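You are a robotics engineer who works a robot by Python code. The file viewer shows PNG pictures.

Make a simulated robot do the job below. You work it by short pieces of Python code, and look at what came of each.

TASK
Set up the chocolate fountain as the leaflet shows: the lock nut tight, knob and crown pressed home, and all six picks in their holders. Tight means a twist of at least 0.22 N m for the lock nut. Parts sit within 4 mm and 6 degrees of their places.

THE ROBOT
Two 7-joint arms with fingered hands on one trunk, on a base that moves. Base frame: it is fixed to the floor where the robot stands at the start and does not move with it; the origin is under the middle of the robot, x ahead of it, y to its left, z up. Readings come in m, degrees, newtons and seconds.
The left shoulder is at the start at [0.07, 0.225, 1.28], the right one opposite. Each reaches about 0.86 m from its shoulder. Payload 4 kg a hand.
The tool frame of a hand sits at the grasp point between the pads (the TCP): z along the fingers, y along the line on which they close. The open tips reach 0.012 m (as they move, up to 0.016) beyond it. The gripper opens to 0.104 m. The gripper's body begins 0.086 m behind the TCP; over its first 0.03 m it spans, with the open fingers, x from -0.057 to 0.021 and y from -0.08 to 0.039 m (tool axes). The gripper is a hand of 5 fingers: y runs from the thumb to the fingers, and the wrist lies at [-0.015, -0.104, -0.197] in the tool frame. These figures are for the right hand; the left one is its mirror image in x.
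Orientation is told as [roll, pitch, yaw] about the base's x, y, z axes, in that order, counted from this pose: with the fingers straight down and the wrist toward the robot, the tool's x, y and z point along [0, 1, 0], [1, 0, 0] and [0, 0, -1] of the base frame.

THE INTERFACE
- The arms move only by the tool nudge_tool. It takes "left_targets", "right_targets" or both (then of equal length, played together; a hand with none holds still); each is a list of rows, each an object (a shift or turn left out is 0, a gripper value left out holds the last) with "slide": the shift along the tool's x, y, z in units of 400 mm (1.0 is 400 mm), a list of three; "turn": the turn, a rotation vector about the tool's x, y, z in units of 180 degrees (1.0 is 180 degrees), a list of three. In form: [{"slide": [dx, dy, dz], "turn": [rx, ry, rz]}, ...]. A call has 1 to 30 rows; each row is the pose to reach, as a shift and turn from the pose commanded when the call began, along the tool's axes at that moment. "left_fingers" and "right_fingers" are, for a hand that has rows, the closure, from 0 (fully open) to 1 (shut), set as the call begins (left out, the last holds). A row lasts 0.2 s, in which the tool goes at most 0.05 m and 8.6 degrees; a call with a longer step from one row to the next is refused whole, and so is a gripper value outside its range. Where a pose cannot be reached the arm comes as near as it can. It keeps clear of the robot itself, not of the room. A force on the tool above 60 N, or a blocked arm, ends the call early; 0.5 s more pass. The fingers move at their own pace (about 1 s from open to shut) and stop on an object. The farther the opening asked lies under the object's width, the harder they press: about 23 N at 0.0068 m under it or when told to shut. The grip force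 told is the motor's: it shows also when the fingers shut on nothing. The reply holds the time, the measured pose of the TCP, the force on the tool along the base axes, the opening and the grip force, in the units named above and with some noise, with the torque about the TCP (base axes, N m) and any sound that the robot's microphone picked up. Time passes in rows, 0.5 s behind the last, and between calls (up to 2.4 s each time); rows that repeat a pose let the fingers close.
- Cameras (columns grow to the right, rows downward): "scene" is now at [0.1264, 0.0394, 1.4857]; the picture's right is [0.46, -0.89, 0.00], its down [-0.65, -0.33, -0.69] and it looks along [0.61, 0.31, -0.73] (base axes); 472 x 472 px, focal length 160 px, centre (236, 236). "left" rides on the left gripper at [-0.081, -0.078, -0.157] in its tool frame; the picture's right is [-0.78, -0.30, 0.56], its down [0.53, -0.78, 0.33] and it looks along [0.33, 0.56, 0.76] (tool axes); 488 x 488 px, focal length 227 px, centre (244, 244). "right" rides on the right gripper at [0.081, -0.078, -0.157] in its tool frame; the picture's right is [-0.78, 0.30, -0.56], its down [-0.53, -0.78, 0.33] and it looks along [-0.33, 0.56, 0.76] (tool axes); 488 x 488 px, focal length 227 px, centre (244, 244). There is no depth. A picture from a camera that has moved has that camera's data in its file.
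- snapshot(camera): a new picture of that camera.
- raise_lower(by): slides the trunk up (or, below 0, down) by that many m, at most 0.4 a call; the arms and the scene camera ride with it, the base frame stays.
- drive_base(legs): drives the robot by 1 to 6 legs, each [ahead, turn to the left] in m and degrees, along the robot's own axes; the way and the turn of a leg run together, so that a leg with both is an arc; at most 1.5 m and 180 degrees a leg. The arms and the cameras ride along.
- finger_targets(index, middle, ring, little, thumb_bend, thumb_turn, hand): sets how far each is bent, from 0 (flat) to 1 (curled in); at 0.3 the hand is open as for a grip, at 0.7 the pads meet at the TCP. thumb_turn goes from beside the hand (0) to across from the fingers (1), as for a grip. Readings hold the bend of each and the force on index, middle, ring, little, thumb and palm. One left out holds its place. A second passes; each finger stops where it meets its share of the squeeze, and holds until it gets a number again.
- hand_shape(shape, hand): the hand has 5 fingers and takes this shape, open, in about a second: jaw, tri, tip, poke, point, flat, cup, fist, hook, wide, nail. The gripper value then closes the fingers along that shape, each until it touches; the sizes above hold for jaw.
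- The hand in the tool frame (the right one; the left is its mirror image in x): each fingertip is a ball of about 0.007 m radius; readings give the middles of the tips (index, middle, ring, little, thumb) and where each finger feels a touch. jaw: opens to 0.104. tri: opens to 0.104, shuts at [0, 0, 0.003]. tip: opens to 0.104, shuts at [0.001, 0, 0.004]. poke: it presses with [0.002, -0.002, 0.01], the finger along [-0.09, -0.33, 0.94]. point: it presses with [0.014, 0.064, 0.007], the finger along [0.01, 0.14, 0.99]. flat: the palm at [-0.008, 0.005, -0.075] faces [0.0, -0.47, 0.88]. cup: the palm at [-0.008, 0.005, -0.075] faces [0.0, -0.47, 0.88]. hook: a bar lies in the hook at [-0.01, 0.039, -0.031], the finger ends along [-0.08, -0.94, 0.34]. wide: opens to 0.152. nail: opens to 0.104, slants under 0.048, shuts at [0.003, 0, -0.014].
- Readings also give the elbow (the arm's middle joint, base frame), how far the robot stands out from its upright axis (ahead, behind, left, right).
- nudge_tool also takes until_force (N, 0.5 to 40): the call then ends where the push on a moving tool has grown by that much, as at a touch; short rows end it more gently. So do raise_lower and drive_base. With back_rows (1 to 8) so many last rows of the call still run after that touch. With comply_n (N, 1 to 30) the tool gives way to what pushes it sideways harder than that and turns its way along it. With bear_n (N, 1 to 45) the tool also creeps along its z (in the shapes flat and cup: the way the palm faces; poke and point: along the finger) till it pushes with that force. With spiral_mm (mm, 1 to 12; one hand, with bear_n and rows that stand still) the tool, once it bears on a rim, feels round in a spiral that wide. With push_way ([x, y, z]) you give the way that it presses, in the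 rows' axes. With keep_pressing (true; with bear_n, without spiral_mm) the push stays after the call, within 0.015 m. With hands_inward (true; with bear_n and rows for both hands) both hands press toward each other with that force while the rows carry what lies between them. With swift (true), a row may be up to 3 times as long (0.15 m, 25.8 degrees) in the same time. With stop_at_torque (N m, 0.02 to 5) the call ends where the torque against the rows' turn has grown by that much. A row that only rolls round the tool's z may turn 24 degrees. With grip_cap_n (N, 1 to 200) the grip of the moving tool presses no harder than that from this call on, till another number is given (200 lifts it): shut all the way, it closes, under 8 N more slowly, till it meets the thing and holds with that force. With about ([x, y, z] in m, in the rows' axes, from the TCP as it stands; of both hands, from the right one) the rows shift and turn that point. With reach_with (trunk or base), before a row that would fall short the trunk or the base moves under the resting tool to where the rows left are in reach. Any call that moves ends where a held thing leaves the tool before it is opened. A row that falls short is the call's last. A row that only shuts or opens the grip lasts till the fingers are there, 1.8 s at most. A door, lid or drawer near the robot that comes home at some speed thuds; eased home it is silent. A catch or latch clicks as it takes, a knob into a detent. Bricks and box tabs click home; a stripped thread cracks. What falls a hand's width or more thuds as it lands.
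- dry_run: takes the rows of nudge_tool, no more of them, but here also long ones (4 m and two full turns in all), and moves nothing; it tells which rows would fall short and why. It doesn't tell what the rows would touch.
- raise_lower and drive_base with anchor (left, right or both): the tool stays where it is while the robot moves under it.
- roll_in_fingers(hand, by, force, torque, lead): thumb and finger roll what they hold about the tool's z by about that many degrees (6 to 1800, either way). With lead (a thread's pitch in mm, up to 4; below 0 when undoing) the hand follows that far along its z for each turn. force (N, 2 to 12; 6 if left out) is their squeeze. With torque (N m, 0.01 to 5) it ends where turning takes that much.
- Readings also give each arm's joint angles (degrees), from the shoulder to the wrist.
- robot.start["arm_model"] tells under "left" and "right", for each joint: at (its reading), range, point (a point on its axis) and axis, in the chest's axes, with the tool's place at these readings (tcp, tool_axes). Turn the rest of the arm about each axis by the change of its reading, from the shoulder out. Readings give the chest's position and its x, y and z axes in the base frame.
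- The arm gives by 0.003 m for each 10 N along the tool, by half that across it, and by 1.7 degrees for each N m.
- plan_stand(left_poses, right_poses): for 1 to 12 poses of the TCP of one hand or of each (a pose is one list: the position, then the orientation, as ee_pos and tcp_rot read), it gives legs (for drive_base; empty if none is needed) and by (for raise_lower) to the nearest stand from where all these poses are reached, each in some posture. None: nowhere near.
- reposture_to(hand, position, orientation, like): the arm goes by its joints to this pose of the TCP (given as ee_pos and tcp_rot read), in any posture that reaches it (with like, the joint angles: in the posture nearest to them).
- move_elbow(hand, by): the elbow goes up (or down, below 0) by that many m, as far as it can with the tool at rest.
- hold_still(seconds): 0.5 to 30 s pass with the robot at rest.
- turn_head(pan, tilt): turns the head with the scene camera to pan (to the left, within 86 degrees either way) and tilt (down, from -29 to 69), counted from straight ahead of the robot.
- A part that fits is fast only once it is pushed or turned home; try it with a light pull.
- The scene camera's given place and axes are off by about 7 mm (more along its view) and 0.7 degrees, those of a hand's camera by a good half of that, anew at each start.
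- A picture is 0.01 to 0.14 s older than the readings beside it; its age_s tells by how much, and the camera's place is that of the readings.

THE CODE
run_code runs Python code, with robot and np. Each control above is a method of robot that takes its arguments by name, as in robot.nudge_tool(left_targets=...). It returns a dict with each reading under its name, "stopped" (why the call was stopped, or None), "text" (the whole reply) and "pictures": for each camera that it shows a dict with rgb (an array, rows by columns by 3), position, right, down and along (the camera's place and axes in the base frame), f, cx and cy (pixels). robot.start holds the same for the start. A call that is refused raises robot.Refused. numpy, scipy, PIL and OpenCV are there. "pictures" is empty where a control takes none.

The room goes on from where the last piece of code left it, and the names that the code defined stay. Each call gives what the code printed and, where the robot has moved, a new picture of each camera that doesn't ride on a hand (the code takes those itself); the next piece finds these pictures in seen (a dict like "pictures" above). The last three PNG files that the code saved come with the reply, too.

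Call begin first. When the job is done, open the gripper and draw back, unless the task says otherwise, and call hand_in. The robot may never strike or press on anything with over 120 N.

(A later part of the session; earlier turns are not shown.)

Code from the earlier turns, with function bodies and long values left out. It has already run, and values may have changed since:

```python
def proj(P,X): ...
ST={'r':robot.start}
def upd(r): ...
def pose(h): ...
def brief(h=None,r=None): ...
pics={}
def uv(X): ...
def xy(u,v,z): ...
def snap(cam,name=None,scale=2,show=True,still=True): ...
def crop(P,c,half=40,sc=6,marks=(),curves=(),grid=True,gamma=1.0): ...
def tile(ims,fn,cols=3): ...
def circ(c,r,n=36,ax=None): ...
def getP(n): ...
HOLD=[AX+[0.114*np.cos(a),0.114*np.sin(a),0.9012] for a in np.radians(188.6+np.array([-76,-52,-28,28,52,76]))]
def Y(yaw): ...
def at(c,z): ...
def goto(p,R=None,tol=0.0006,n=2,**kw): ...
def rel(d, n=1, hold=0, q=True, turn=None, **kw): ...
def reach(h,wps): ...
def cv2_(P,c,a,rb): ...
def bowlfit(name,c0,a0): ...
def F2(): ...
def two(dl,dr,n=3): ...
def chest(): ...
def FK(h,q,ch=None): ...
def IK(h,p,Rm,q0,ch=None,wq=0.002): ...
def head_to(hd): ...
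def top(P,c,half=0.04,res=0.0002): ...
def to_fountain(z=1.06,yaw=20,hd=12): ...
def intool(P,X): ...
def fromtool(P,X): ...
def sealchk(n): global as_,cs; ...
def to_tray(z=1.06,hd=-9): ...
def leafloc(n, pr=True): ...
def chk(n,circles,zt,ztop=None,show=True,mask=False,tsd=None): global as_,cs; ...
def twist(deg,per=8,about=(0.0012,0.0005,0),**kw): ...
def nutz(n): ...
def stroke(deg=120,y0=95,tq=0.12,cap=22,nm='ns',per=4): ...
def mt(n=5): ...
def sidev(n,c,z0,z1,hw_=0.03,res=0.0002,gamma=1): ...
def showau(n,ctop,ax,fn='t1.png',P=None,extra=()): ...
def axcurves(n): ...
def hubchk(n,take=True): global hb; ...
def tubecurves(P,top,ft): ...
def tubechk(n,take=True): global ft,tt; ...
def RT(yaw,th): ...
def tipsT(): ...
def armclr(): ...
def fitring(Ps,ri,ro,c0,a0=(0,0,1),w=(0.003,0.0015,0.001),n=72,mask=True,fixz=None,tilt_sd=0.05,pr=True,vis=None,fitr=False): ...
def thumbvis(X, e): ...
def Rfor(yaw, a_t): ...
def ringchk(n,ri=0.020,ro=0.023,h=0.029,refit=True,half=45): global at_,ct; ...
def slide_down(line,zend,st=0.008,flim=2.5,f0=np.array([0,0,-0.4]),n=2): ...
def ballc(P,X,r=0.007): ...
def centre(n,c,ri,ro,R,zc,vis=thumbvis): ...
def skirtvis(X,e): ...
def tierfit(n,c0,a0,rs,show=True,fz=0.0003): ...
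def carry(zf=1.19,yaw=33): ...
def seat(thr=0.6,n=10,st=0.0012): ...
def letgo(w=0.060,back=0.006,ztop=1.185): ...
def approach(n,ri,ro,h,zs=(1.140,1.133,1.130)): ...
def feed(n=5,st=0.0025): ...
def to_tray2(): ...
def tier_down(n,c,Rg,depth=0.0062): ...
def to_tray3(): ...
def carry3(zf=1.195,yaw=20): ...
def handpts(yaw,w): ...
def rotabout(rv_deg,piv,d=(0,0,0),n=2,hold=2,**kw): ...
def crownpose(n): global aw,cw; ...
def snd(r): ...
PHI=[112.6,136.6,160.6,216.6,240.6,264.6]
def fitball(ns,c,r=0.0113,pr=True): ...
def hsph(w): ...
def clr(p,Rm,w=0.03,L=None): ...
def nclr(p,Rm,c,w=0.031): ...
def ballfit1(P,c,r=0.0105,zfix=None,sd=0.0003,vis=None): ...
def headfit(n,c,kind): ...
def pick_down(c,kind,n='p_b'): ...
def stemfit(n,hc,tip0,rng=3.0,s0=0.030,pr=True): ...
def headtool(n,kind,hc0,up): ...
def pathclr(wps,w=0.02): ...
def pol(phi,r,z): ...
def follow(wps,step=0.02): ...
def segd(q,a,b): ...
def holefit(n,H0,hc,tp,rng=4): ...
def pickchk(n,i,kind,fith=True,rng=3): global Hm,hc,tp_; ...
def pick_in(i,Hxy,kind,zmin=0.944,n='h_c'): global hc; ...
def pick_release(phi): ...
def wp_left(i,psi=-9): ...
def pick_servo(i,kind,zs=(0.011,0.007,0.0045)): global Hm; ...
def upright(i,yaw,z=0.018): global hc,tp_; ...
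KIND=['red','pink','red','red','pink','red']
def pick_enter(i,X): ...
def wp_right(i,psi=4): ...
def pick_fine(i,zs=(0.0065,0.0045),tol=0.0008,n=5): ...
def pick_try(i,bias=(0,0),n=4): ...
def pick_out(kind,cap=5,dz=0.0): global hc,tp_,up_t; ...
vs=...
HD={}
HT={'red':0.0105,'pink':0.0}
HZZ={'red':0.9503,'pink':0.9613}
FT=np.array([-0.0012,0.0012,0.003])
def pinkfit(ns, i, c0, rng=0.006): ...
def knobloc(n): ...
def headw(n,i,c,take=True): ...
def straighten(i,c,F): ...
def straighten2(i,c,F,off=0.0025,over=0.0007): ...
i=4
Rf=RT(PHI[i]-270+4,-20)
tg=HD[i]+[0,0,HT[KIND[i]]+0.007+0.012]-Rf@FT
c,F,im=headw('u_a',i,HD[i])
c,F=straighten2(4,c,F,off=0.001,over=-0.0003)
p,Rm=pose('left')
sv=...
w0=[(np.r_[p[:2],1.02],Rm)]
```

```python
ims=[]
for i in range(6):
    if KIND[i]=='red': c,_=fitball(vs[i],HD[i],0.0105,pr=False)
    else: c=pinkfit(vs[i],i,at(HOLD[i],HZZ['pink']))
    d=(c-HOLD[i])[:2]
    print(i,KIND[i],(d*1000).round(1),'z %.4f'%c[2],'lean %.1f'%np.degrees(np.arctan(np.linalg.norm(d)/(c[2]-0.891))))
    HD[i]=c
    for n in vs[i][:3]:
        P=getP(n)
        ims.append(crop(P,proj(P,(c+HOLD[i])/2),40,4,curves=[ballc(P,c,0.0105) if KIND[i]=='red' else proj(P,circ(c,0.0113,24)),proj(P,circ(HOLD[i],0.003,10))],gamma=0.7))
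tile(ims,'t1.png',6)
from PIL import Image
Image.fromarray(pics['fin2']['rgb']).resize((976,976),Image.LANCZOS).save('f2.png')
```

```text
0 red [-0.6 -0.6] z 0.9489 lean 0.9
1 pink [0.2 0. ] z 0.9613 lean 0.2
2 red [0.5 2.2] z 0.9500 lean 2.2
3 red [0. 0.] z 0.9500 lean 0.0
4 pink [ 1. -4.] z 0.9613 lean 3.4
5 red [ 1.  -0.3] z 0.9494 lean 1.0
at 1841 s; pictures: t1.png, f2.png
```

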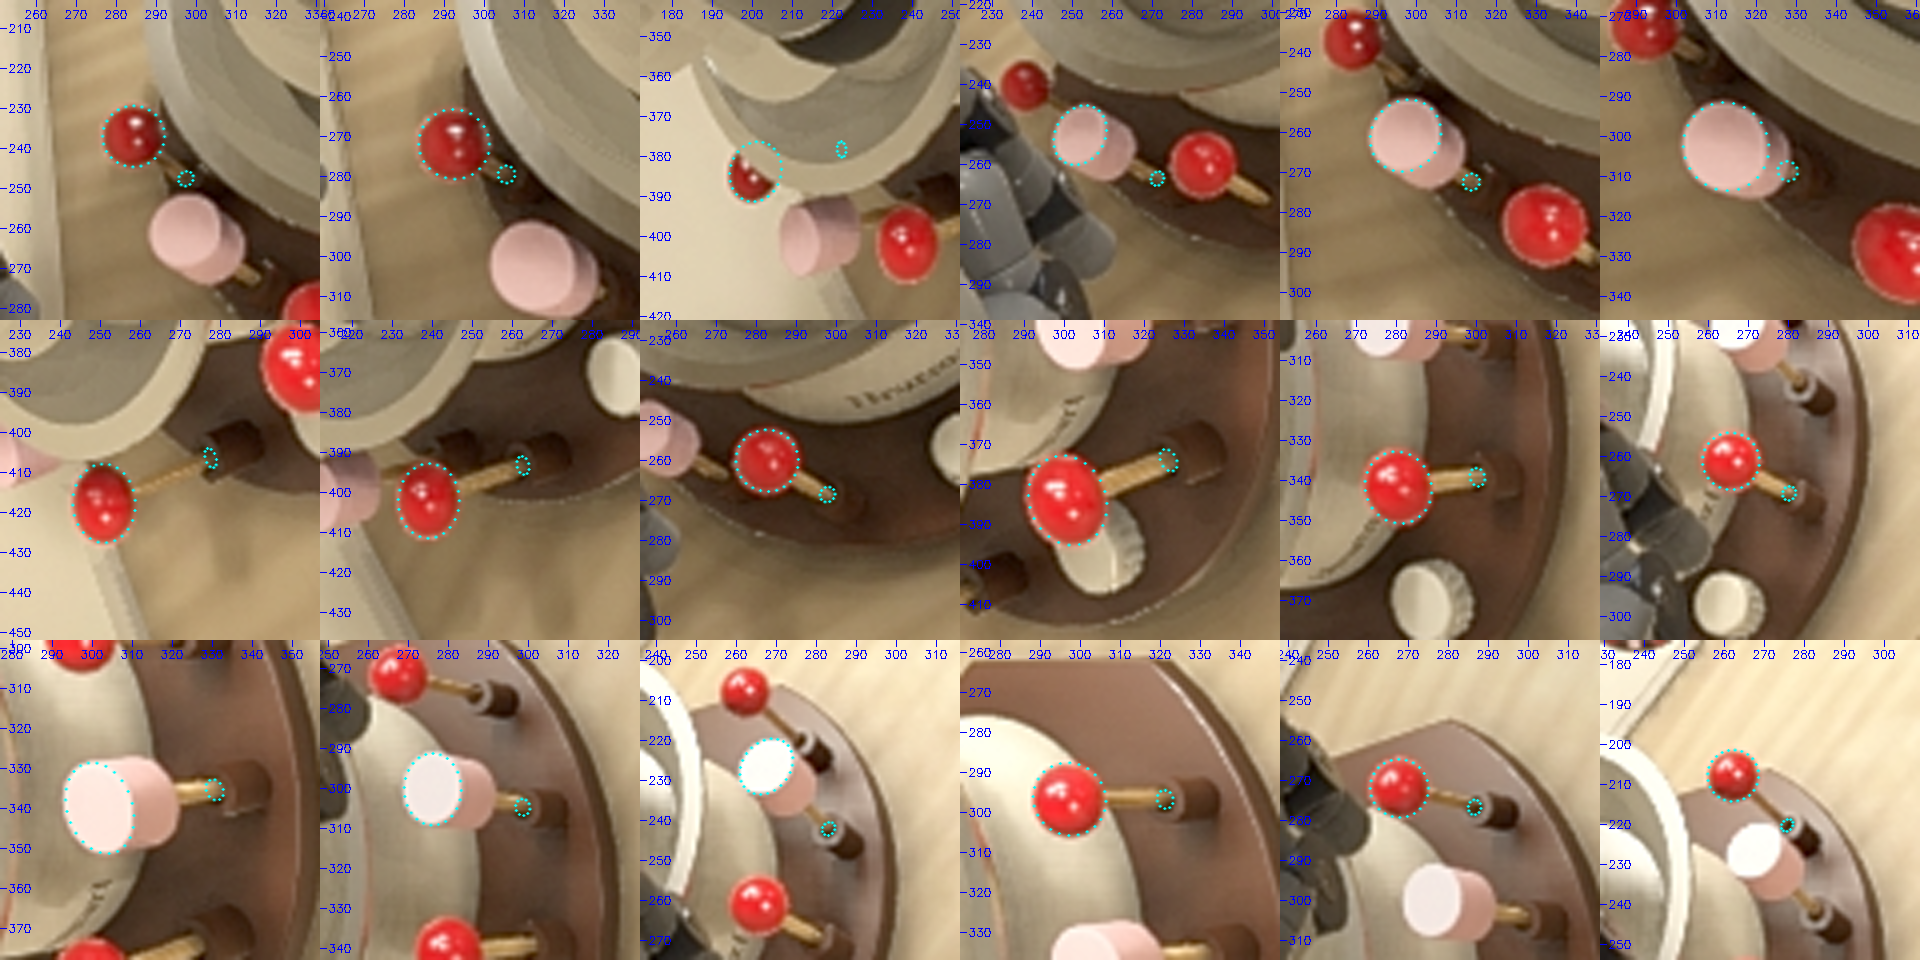

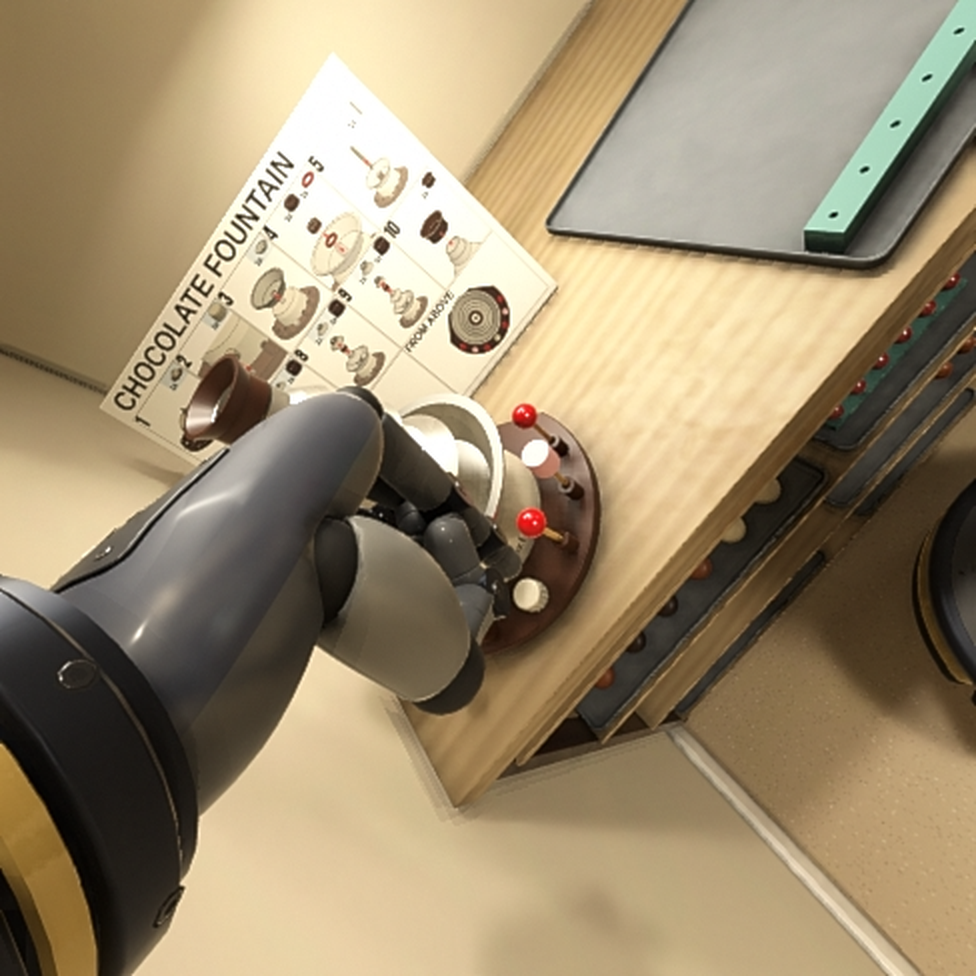

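```python
i=4;Rf=RT(PHI[i]-270+4,-20)
tg=HD[i]+[0,0,HT[KIND[i]]+0.007+0.014]-Rf@FT
wps=[sv[4],sv[3],sv[2],sv[1],(np.r_[tg[:2],1.02],Rf)]
print(pathclr(wps+[(tg,Rf)],0.01))
follow(wps,0.025)
print(ST['r']['left_joint angles'],reach('left',[(tg-[0,0,0.016],Rf)]))
goto(tg,Rf,step=0.008)
brief('left')
c,F,im=headw('u_a',i,HD[i]);tile([im],'t1.png',1)
```

```text
[(0.0314, 0.01), (0.056, 0.025), (0.0776, 0.06), (0.0771, 0.133), (0.0224, 0.21), (0.0128, 0.21)]
[-42.5, 114.9, -2.1, 122.8, 1.3, -22.0, 72.8] (True, 'every row is in reach')
left t 1849.9 p [0.4943, 0.6065, 0.9857] rot [20.4, -0.3, -25.7] F [0.1, 0.1, 0.4] T [0.01, -0.02, 0.0] w 0.0001 g 0.0 ff [0.0, 0.0, 0.0, 0.0, 0.0, 0.1] stop None
k [-0.8 -1.1] head-hole [ 1.8 -4.2] finger-head [-1.8 -1.6 13.1] ff 0.0 F [-0.1, 0.16, -0.34]
at 1850 s; pictures: scene, t1.png
```

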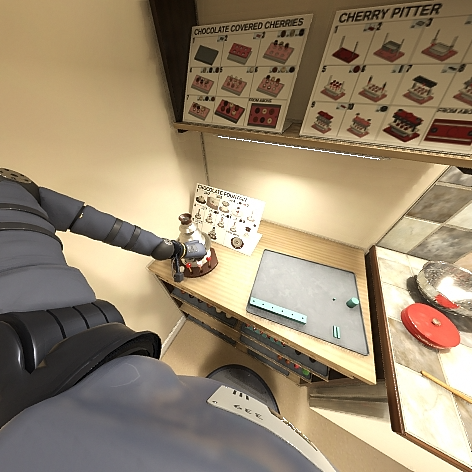

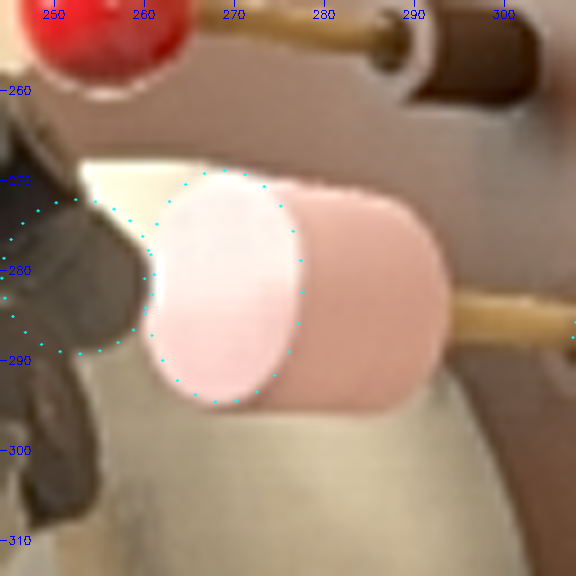

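```python
def straighten3(i,c,F,thr=0.0012):
    ims=[];top_=lambda c:c+[0,0,HT[KIND[i]]+0.007]
    tgt=HOLD[i][:2]
    for gap in (0.009,0.006,0.004):
        rel((top_(c)+[0,0,gap]-F)*[0.7,0.7,1],2,1);c,F,im=headw('u_b',i,c)
    for k in range(9):
        if ST['r']['left_finger forces'][0]>0.5: break
        rel(np.r_[(c-F)[:2]*0.3,-0.0006],1,1);c,F,im=headw('u_b',i,c)
    ims.append(im)
    for k in range(14):
        d=tgt-c[:2];n_=np.linalg.norm(d);ff=ST['r']['left_finger forces'][0]
        if (n_<thr) or np.linalg.norm((F-c)[:2])>0.0065: break
        rel(np.r_[d/n_*min(n_*0.5,0.0012),np.clip((ff-2)*0.0002,-0.0004,0.0003)],1,1);c,F,im=headw('u_b',i,c)
    ims.append(im)
    upd(robot.raise_lower(by=0.012));c,F,im=headw('u_c',i,c);ims.append(im)
    tile(ims,'t1.png',3);HD[i]=c;return c,F
c,F=straighten3(4,c,F)
brief('left')
```

```text
k [-1.4  0.3] head-hole [ 1.4 -4. ] finger-head [-0.4  0.5  8.3] ff 0.0 F [-0.11, -0.23, 0.21]
k [-0.5  0.7] head-hole [ 0.6 -3.6] finger-head [0.2 1.  5.4] ff 0.0 F [0.09, 0.03, 0.12]
k [-0.3 -0.1] head-hole [ 0.8 -3.8] finger-head [0.2 0.7 3.8] ff 0.0 F [-0.14, -0.11, -0.06]
k [-0.3 -0.1] head-hole [ 0.8 -3.8] finger-head [0.3 0.7 3.8] ff 0.1 F [-0.15, -0.34, -0.43]
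k [-0.7 -0.9] head-hole [ 1.6 -4.8] finger-head [-1.9 -0.4  4.3] ff 0.1 F [-0.03, 0.14, 0.01]
k [-0.6 -0.9] head-hole [ 1.6 -4.6] finger-head [-1.9 -0.6  4.4] ff 0.0 F [0.29, 0.19, -0.08]
k [-0.8 -0.3] head-hole [ 1.8 -4.4] finger-head [-0.9  0.4  2.7] ff 0.1 F [0.07, -0.11, 0.26]
k [-0.2 -0.3] head-hole [ 2.  -3.8] finger-head [-0.6  0.4  1.2] ff 1.4 F [0.1, 0.1, 1.0]
k [-0.4 -0.2] head-hole [ 3.  -2.8] finger-head [-2.   0.7  1.5] ff 2.5 F [0.1, -0.24, 3.01]
k [-1.  -0.7] head-hole [ 1.6 -1.4] finger-head [-1.7 -1.   2.8] ff 1.5 F [-0.5, 0.02, 1.24]
k [-0.8 -0.1] head-hole [-1.2  0.4] finger-head [ 1.4 -0.9  1.4] ff 0.0 F [0.33, 0.14, 0.55]
k [-0.9 -0.1] head-hole [ 3.8 -0.6] finger-head [-3.6  0.   1.7] ff 0.6 F [-0.6, 0.32, 1.0]
k [-0.5 -0.6] head-hole [ 1.  -0.2] finger-head [-2.3 -0.4  1.8] ff 2.3 F [-0.02, -0.06, 2.05]
k [-1.9 -0.4] head-hole [ 2.4 -4.6] finger-head [-4.4  3.6 13.2] ff 0.0 F [0.1, -0.38, -0.18]
left t 1867.9 p [0.4935, 0.6098, 0.9846] rot [20.4, -0.3, -25.6] F [-0.1, -0.2, 0.0] T [-0.02, -0.03, 0.02] w 0.0001 g 0.0 ff [0.0, 0.0, 0.0, 0.1, 0.0, 0.1] stop None
at 1868 s; pictures: scene, t1.png
```

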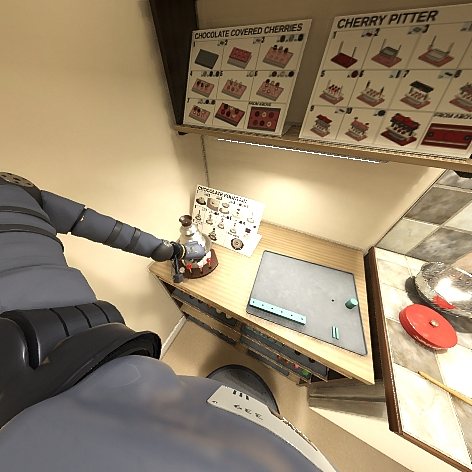

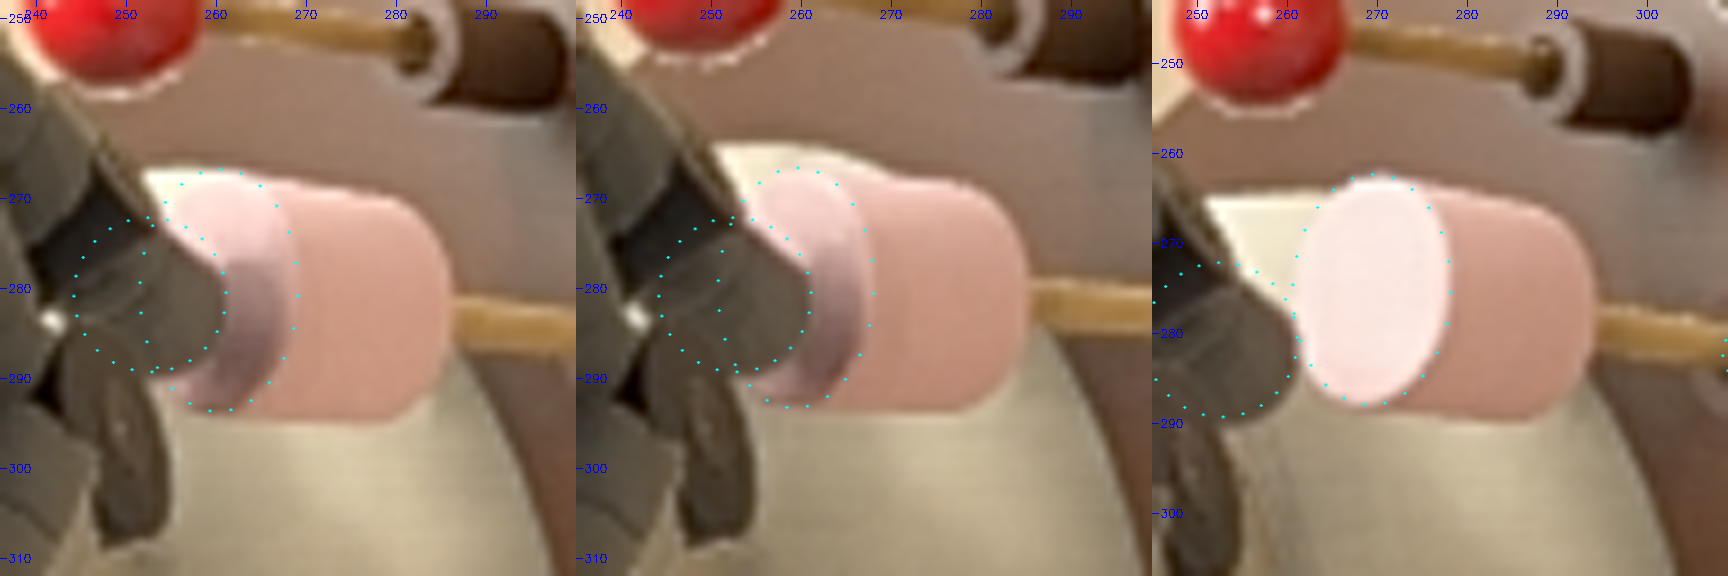

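```python
def straighten4(i,c,F,tg_=(-0.001,0.002)):
    ims=[];top_=lambda c:c+[0,0,HT[KIND[i]]+0.007]
    tgt=HOLD[i][:2]+np.array(tg_);u_=np.array(tg_)/np.linalg.norm(tg_)
    for gap in (0.009,0.006,0.004):
        rel((top_(c)-np.r_[u_*0.001,0]+[0,0,gap]-F)*[0.7,0.7,1],2,1);c,F,im=headw('u_b',i,c)
    for k in range(9):
        if ST['r']['left_finger forces'][0]>0.5: break
        rel(np.r_[(c-F)[:2]*0.3,-0.0006],1,1);c,F,im=headw('u_b',i,c)
    ims.append(im)
    for k in range(14):
        d=tgt-c[:2];n_=np.linalg.norm(d);ff=ST['r']['left_finger forces'][0]
        if (d@u_<0.0008 and n_<0.0016) or np.linalg.norm((F-c)[:2])>0.0065: break
        rel(np.r_[d/n_*min(n_*0.5,0.0012),np.clip((ff-2)*0.0002,-0.0004,0.0003)],1,1);c,F,im=headw('u_b',i,c)
    ims.append(im)
    upd(robot.raise_lower(by=0.012));c,F,im=headw('u_c',i,c);ims.append(im)
    tile(ims,'t1.png',3);HD[i]=c;return c,F
print(ST['r']['left_joint angles'],ST['r']['trunk travel left (down, up)'])
c,F=straighten4(4,c,F)
brief('left')
```

```text
[-58.5, 110.7, 9.1, 118.0, -7.0, -23.1, 75.0] [-0.867, 0.073]
k [-1.1 -1.2] head-hole [ 3. -5.] finger-head [-1.9  0.4 10.9] ff 0.0 F [0.11, -0.11, 0.3]
k [-0.5 -1.2] head-hole [ 2.6 -4.8] finger-head [ 0.1 -0.7  5. ] ff 0.0 F [-0.12, 0.22, 0.04]
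k [0.1 0.2] head-hole [ 2.  -4.2] finger-head [ 1.3 -0.9  2.3] ff 0.1 F [0.55, -0.18, 0.03]
k [-0.7 -1.6] head-hole [ 2.8 -4.4] finger-head [-0.4 -0.7  3.7] ff 0.0 F [-0.03, 0.65, 0.18]
k [-0.1 -0.3] head-hole [ 2.8 -4.8] finger-head [ 0.4 -0.   2.7] ff 0.0 F [-0.07, 0.23, -0.02]
k [-0.1 -0.3] head-hole [ 2.8 -4.8] finger-head [0.4 0.1 2.7] ff 0.0 F [-0.21, -0.05, 0.18]
k [-0.   0.2] head-hole [ 2. -5.] finger-head [0.7 0.  1.5] ff 2.8 F [-0.09, 0.17, 2.11]
k [-0.9 -0.3] head-hole [ 0.2 -3.6] finger-head [ 2.  -0.5  1.7] ff 2.9 F [0.01, 0.08, 2.92]
k [-0.8 -0.3] head-hole [ 1.2 -1.4] finger-head [ 1.4 -1.1  1.9] ff 0.6 F [0.15, -0.02, 1.38]
k [-1.1  0.8] head-hole [ 2.  -2.8] finger-head [0.1 1.4 2.1] ff 2.7 F [0.1, -0.19, 1.64]
k [-0.9 -0.7] head-hole [ 0.6 -1.4] finger-head [0.8 0.7 2.1] ff 3.0 F [0.03, 0.15, 2.73]
k [-0.7 -0.2] head-hole [-4.6  0.8] finger-head [ 5.4 -0.1  0.4] ff 0.7 F [0.4, 0.19, 1.22]
k [-0.  -0.3] head-hole [ 3.6 -0.8] finger-head [-1.6  1.1  2.1] ff 2.6 F [-0.01, 0.42, 3.3]
k [-1.5 -0.4] head-hole [2.6 0.2] finger-head [-1.8  0.9  2.5] ff 3.1 F [-0.1, 0.24, 3.32]
k [-1.2 -0. ] head-hole [1. 0.] finger-head [-1.9  0.9  2.5] ff 3.3 F [0.02, 0.18, 2.69]
k [-0.7  0.6] head-hole [0.6 2. ] finger-head [-1.9  1.2  2.3] ff 1.1 F [0.1, 0.14, 0.74]
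k [-0.4 -0.2] head-hole [ 0.2 -0.4] finger-head [-0.7  4.5 12.6] ff 0.0 F [-0.09, 0.14, 0.2]
left t 1888.2 p [0.4931, 0.6141, 0.9853] rot [20.4, -0.3, -25.6] F [-0.4, 1.3, 0.1] T [0.0, 0.01, 0.0] w 0.0001 g 0.0 ff [0.0, 0.1, 0.0, 0.0, 0.0, 0.0] stop None
at 1888 s; pictures: scene, t1.png
```

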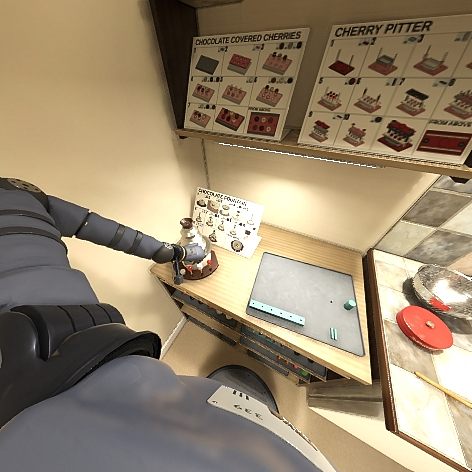

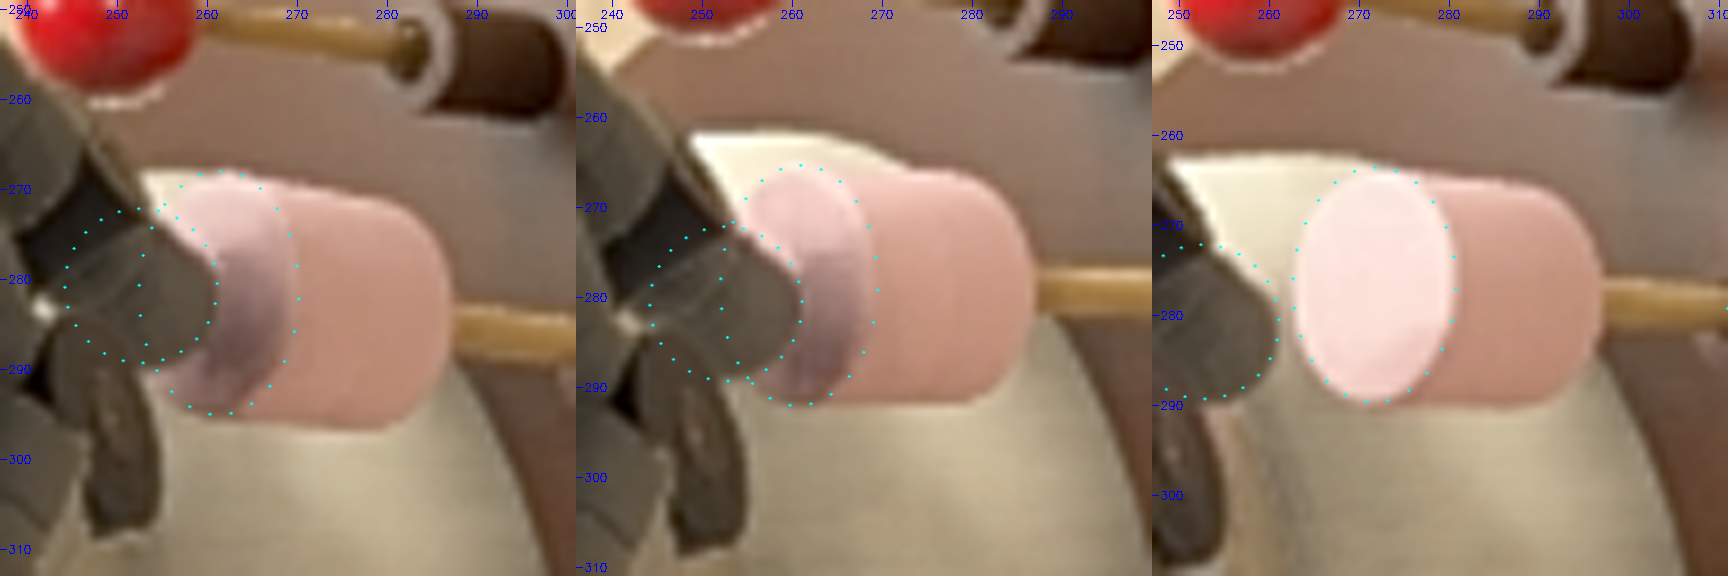

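```python
upd(robot.raise_lower(by=0.02))
p,Rm=pose('left')
follow([(np.r_[p[:2],1.02],Rm)],0.012)
for k,w in enumerate(sv[:5]):
    follow([w],0.025)
    upd(robot.hold_still(seconds=0.5))
    snap('left','fin%d'%k,show=False)
    print(k,(knobloc('fin%d'%k)[:3]*1000).round(1),uv(np.array(ST['r']['left_elbow'])))
ims=[]
for i in range(6):
    v_=[n for n in vs[i] if n!='fin5']
    if KIND[i]=='red': c,_=fitball(v_,HD[i],0.0105,pr=False)
    else: c=pinkfit(v_,i,at(HOLD[i],HZZ['pink']))
    d=(c-HOLD[i])[:2]
    print(i,KIND[i],(d*1000).round(1),'z %.4f'%c[2],'lean %.1f'%np.degrees(np.arctan(np.linalg.norm(d)/(c[2]-0.891))))
tile([np.array(Image.fromarray(pics[n]['rgb']).resize((732,732),Image.LANCZOS)) for n in ('fin1','fin4')],'t1.png',2)
```

```text
0 [-0.2  0.3  0. ] [0.4386 0.5917 1.4804]
1 [-0.9 -1.   0. ] [0.33   0.6462 1.4975]
2 [-1.3 -0.5  0. ] [0.2285 0.648  1.5276]
3 [-1.6 -0.9  0. ] [0.2264 0.6556 1.5133]
4 [0.4 0.5 0. ] [0.2724 0.6565 1.5046]
0 red [-1.2 -1.4] z 0.9504 lean 1.8
1 pink [0.4 0. ] z 0.9613 lean 0.3
2 red [0.6 2.5] z 0.9498 lean 2.5
3 red [0.1 0.2] z 0.9498 lean 0.2
4 pink [-0.4  0.8] z 0.9613 lean 0.7
5 red [ 0.8 -0.2] z 0.9500 lean 0.8
at 1902 s; pictures: scene, t1.png
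```

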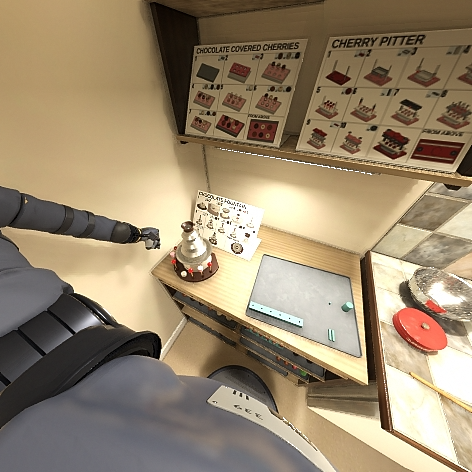

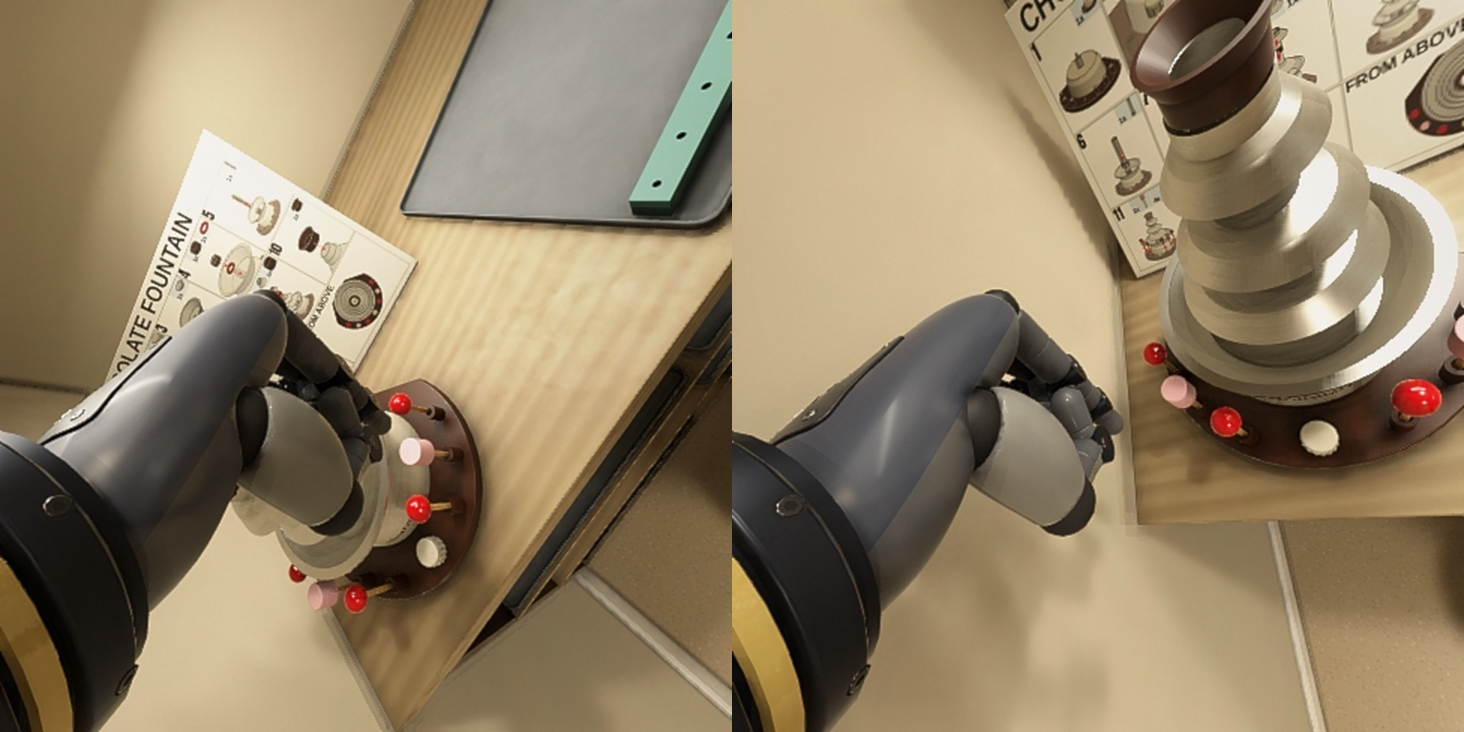

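```python
wps=[(pol(170,0.17,1.07),RT(20,0)),(pol(205,0.20,1.09),Y(20)),(xy(0.58,0.42,1.12),Y(20)),(xy(0.56,0.30,1.16),Y(15))]
print(pathclr(wps,0.03),reach('left',wps))
if reach('left',wps)[0]:
    for w in wps:
        follow([w],0.03);print(uv(np.array(ST['r']['left_elbow'])),ST['r']['left_wrist_force'])
brief('left')
```

```text
[(0.0559, 0.028), (0.0775, 0.064), (0.1027, 0.173), (0.1106, 0.291)] (False, 'left hand would fall short: row 9 (row 9: joint 4 at its end (1 is at the shoulder); short by 0.045 m and 2.0 degrees; the last pose is in reach with the trunk moved by -0.15 m; with reach_with the robot looks for a place from which the rows are in reach)')
left t 1902.1 p [0.4194, 0.781, 1.0602] rot [0.3, -0.2, 29.8] F [-0.5, 0.3, 0.5] T [0.02, -0.01, 0.0] w 0.0001 g 0.0 ff [0.0, 0.1, 0.0, 0.0, 0.1, 0.0] stop None
at 1902 s; pictures: scene
```

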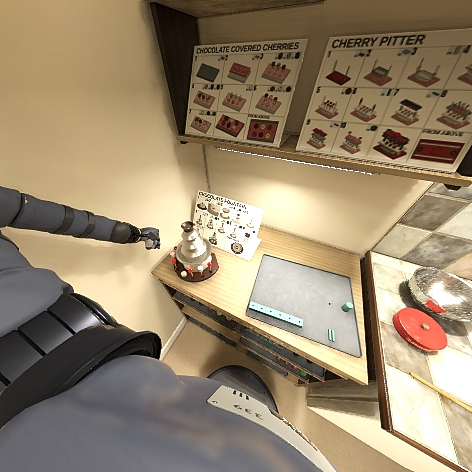

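```python
for end in [(xy(0.66,0.20,1.10),Y(10)),(xy(0.64,0.28,1.08),Y(15)),(xy(0.68,0.16,1.08),Y(10))]:
    wps=[(pol(170,0.17,1.07),RT(20,0)),(pol(205,0.19,1.07),Y(20)),(xy(0.60,0.40,1.07),Y(20)),end]
    ok,t=reach('left',wps);print(pathclr(wps,0.03),ok,t)
    if ok: break
if ok:
    for w in wps:
        follow([w],0.03);print(uv(np.array(ST['r']['left_elbow'])),ST['r']['left_wrist_force'])
brief('left')
```

```text
[(0.0559, 0.028), (0.0747, 0.064), (0.0829, 0.171), (0.1074, 0.311)] True every row is in reach
[0.2325 0.6508 1.5226] [1.2, -0.4, 1.1]
[0.2283 0.6586 1.4998] [-0.2, 0.0, 1.1]
[0.2915 0.6356 1.2595] [0.9, 0.3, 0.2]
[0.4325 0.4762 1.1747] [0.4, 0.0, -0.8]
left t 1909.2 p [0.6068, 0.3267, 1.097] rot [0.4, -0.1, 9.6] F [0.4, 0.0, -0.8] T [0.0, 0.03, -0.01] w 0.0001 g 0.1 ff [0.0, 0.0, 0.0, 0.0, 0.0, 0.1] stop None
at 1909 s; pictures: scene
```

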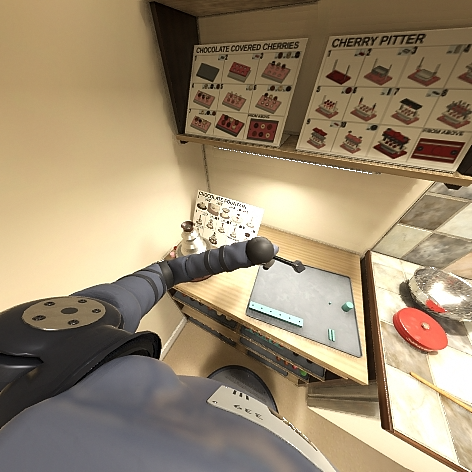

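```python
upd(robot.hand_shape(shape='jaw',hand='left'))
upd(robot.hand_shape(shape='jaw',hand='right'))
z=[{'slide':[0,0,0]}]*3
upd(robot.nudge_tool(left_targets=z,right_targets=z,left_fingers=0,right_fingers=0))
w=[(xy(0.66,0.26,1.10),Y(-5))]
if reach('left',w)[0]: follow(w,0.03)
upd(robot.hold_still(seconds=3))
brief('left');brief('right')
snap('left','last')
```

```text
left t 1916.9 p [0.5946, 0.386, 1.1017] rot [0.0, 0.0, -5.0] F [-0.4, -0.4, 0.5] T [0.01, -0.04, 0.0] w 0.1038 g 0.0 ff [0.0, 0.1, 0.0, 0.0, 0.0, 0.0] stop None
right t 1916.9 p [0.5094, -0.2367, 1.3423] rot [-0.4, -0.3, -0.2] F [-0.3, 0.4, -0.2] T [-0.03, 0.01, 0.01] w 0.0962 g 0.1 ff [0.1, 0.0, 0.0, 0.1, 0.1, 0.1] stop None
at 1918 s; pictures: scene, last.png
```

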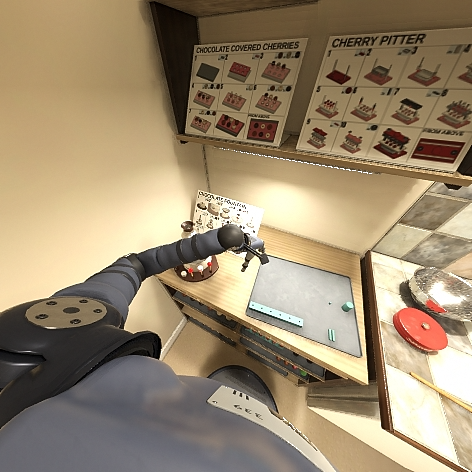

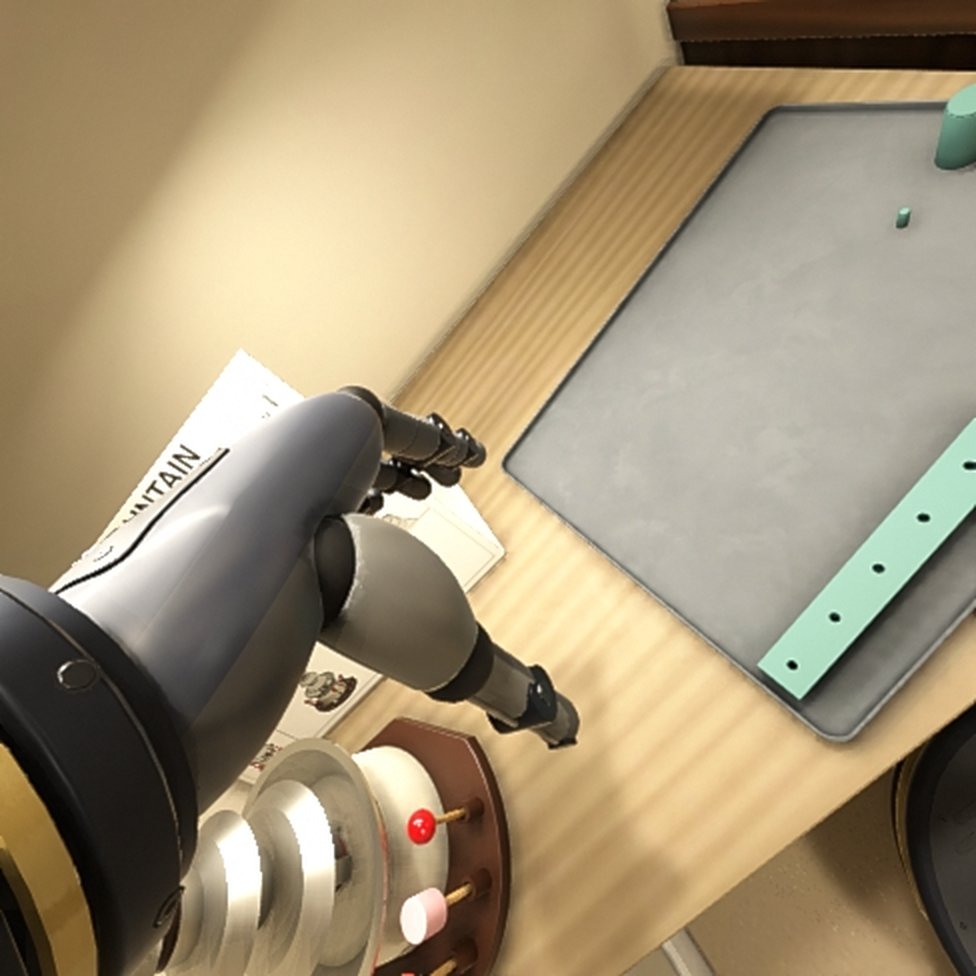

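```python
for w in ([(xy(0.66,0.14,1.10),Y(45))],[(xy(0.66,0.14,1.10),Y(25))]):
    ok,t=reach('left',w);print(ok,t)
    if ok: follow(w,0.03);break
upd(robot.hold_still(seconds=2))
brief('left');print(uv(np.array(ST['r']['left_elbow'])))
snap('left','last')
r=robot.snapshot(camera='scene');im=r['pictures']['scene']['rgb']
Image.fromarray(im[180:300,140:280]).resize((980,840),Image.LANCZOS).save('sc.png')
```

```text
True every row is in reach
left t 1924.1 p [0.6201, 0.2677, 1.1021] rot [-0.1, -0.2, 45.0] F [0.0, -0.3, 0.0] T [0.01, 0.01, 0.01] w 0.1038 g 0.0 ff [0.0, 0.0, 0.1, 0.0, 0.1, 0.0] stop None
[0.5295 0.3984 1.2581]
at 1926 s; pictures: scene, last.png, sc.png
```

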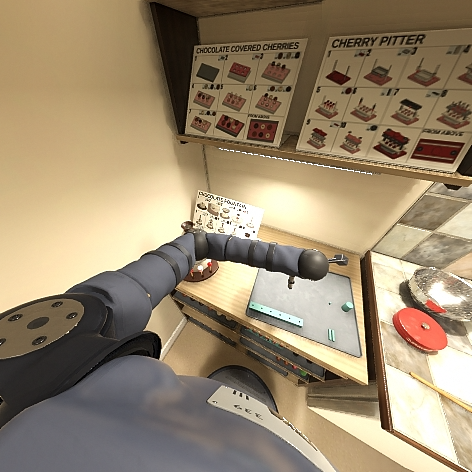

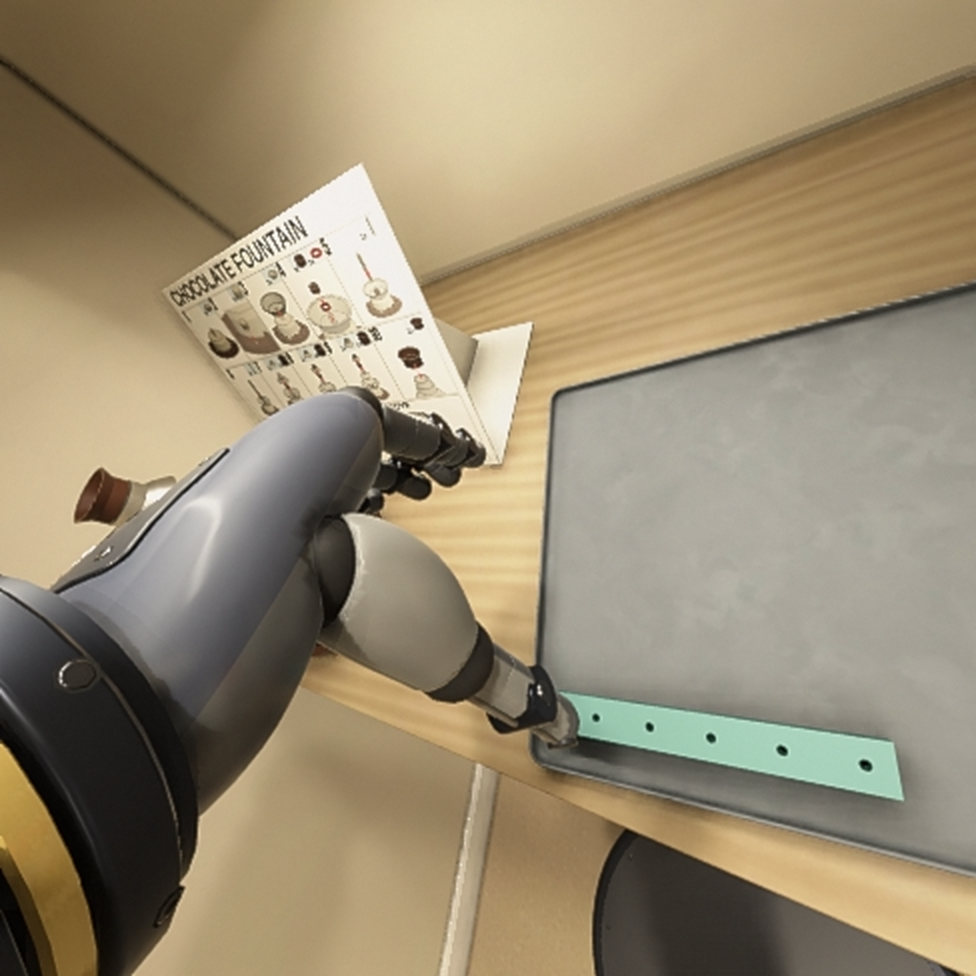

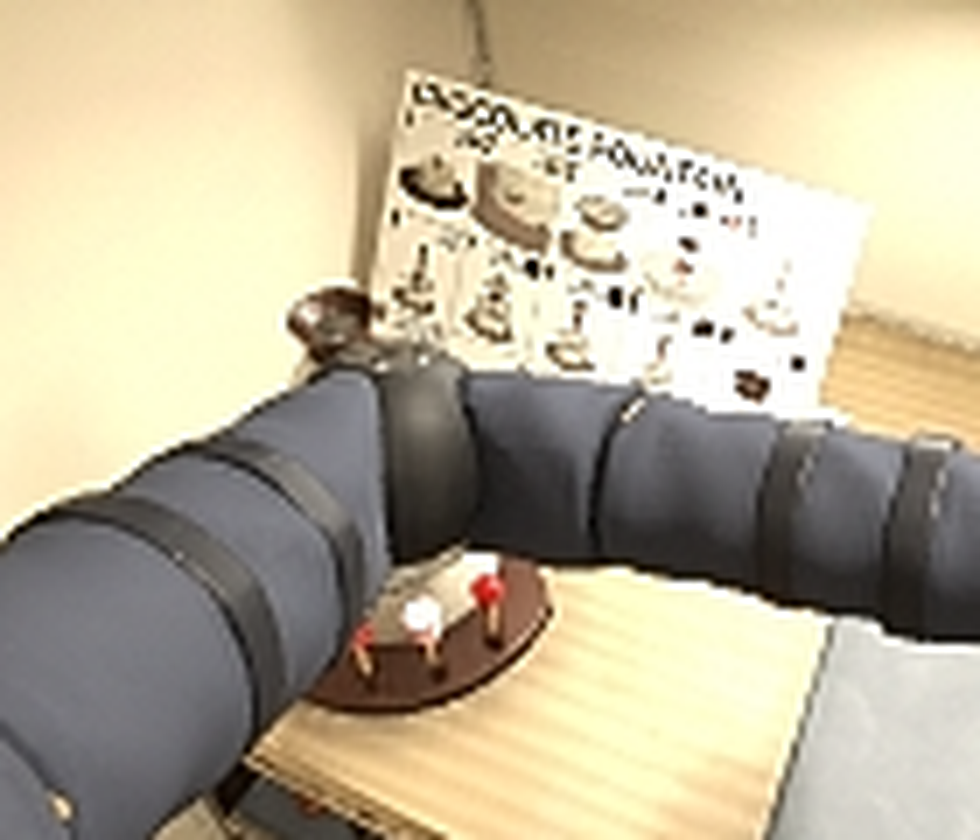

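```python
r=upd(robot.move_elbow(hand='left',by=0.15));print(r['stopped'],uv(np.array(ST['r']['left_elbow'])))
r=robot.snapshot(camera='scene');im=r['pictures']['scene']['rgb']
Image.fromarray(im[180:300,140:280]).resize((980,840),Image.LANCZOS).save('sc.png')
```

```text
None [0.5636 0.3805 1.4157]
at 1929 s; pictures: scene, sc.png
```

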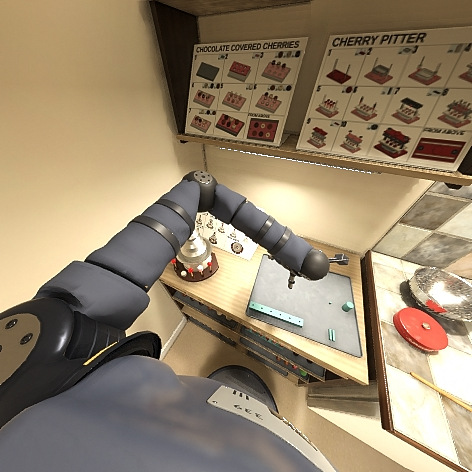

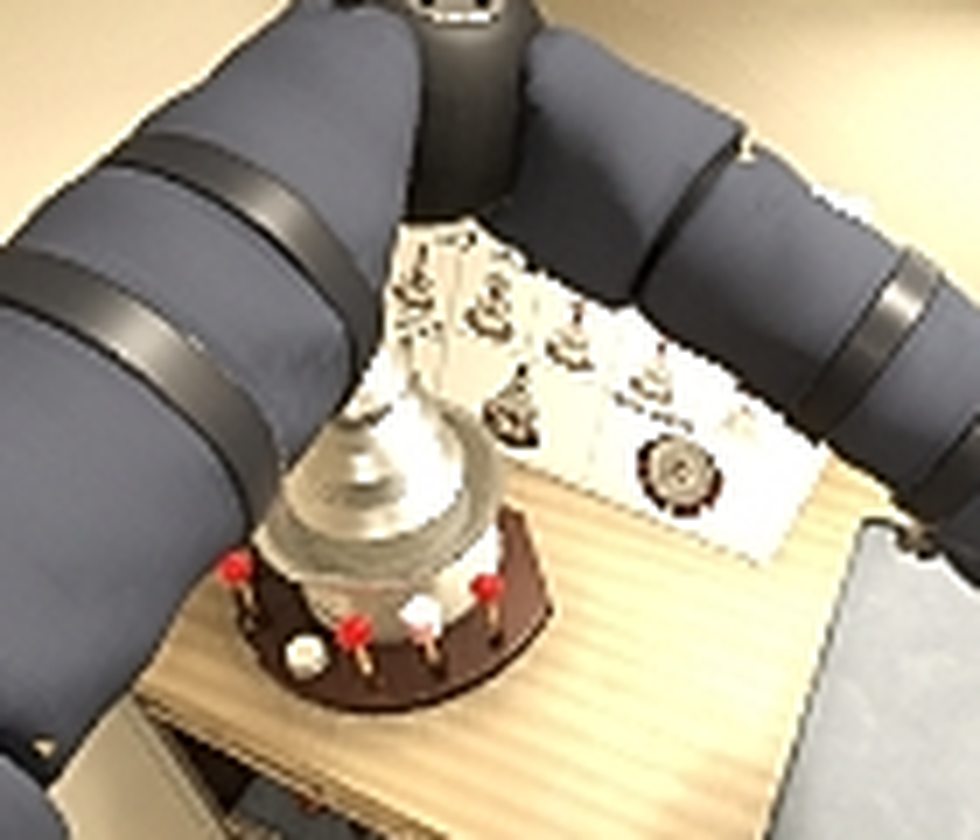

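Request:
hand_in()

```text
Handed in.
```

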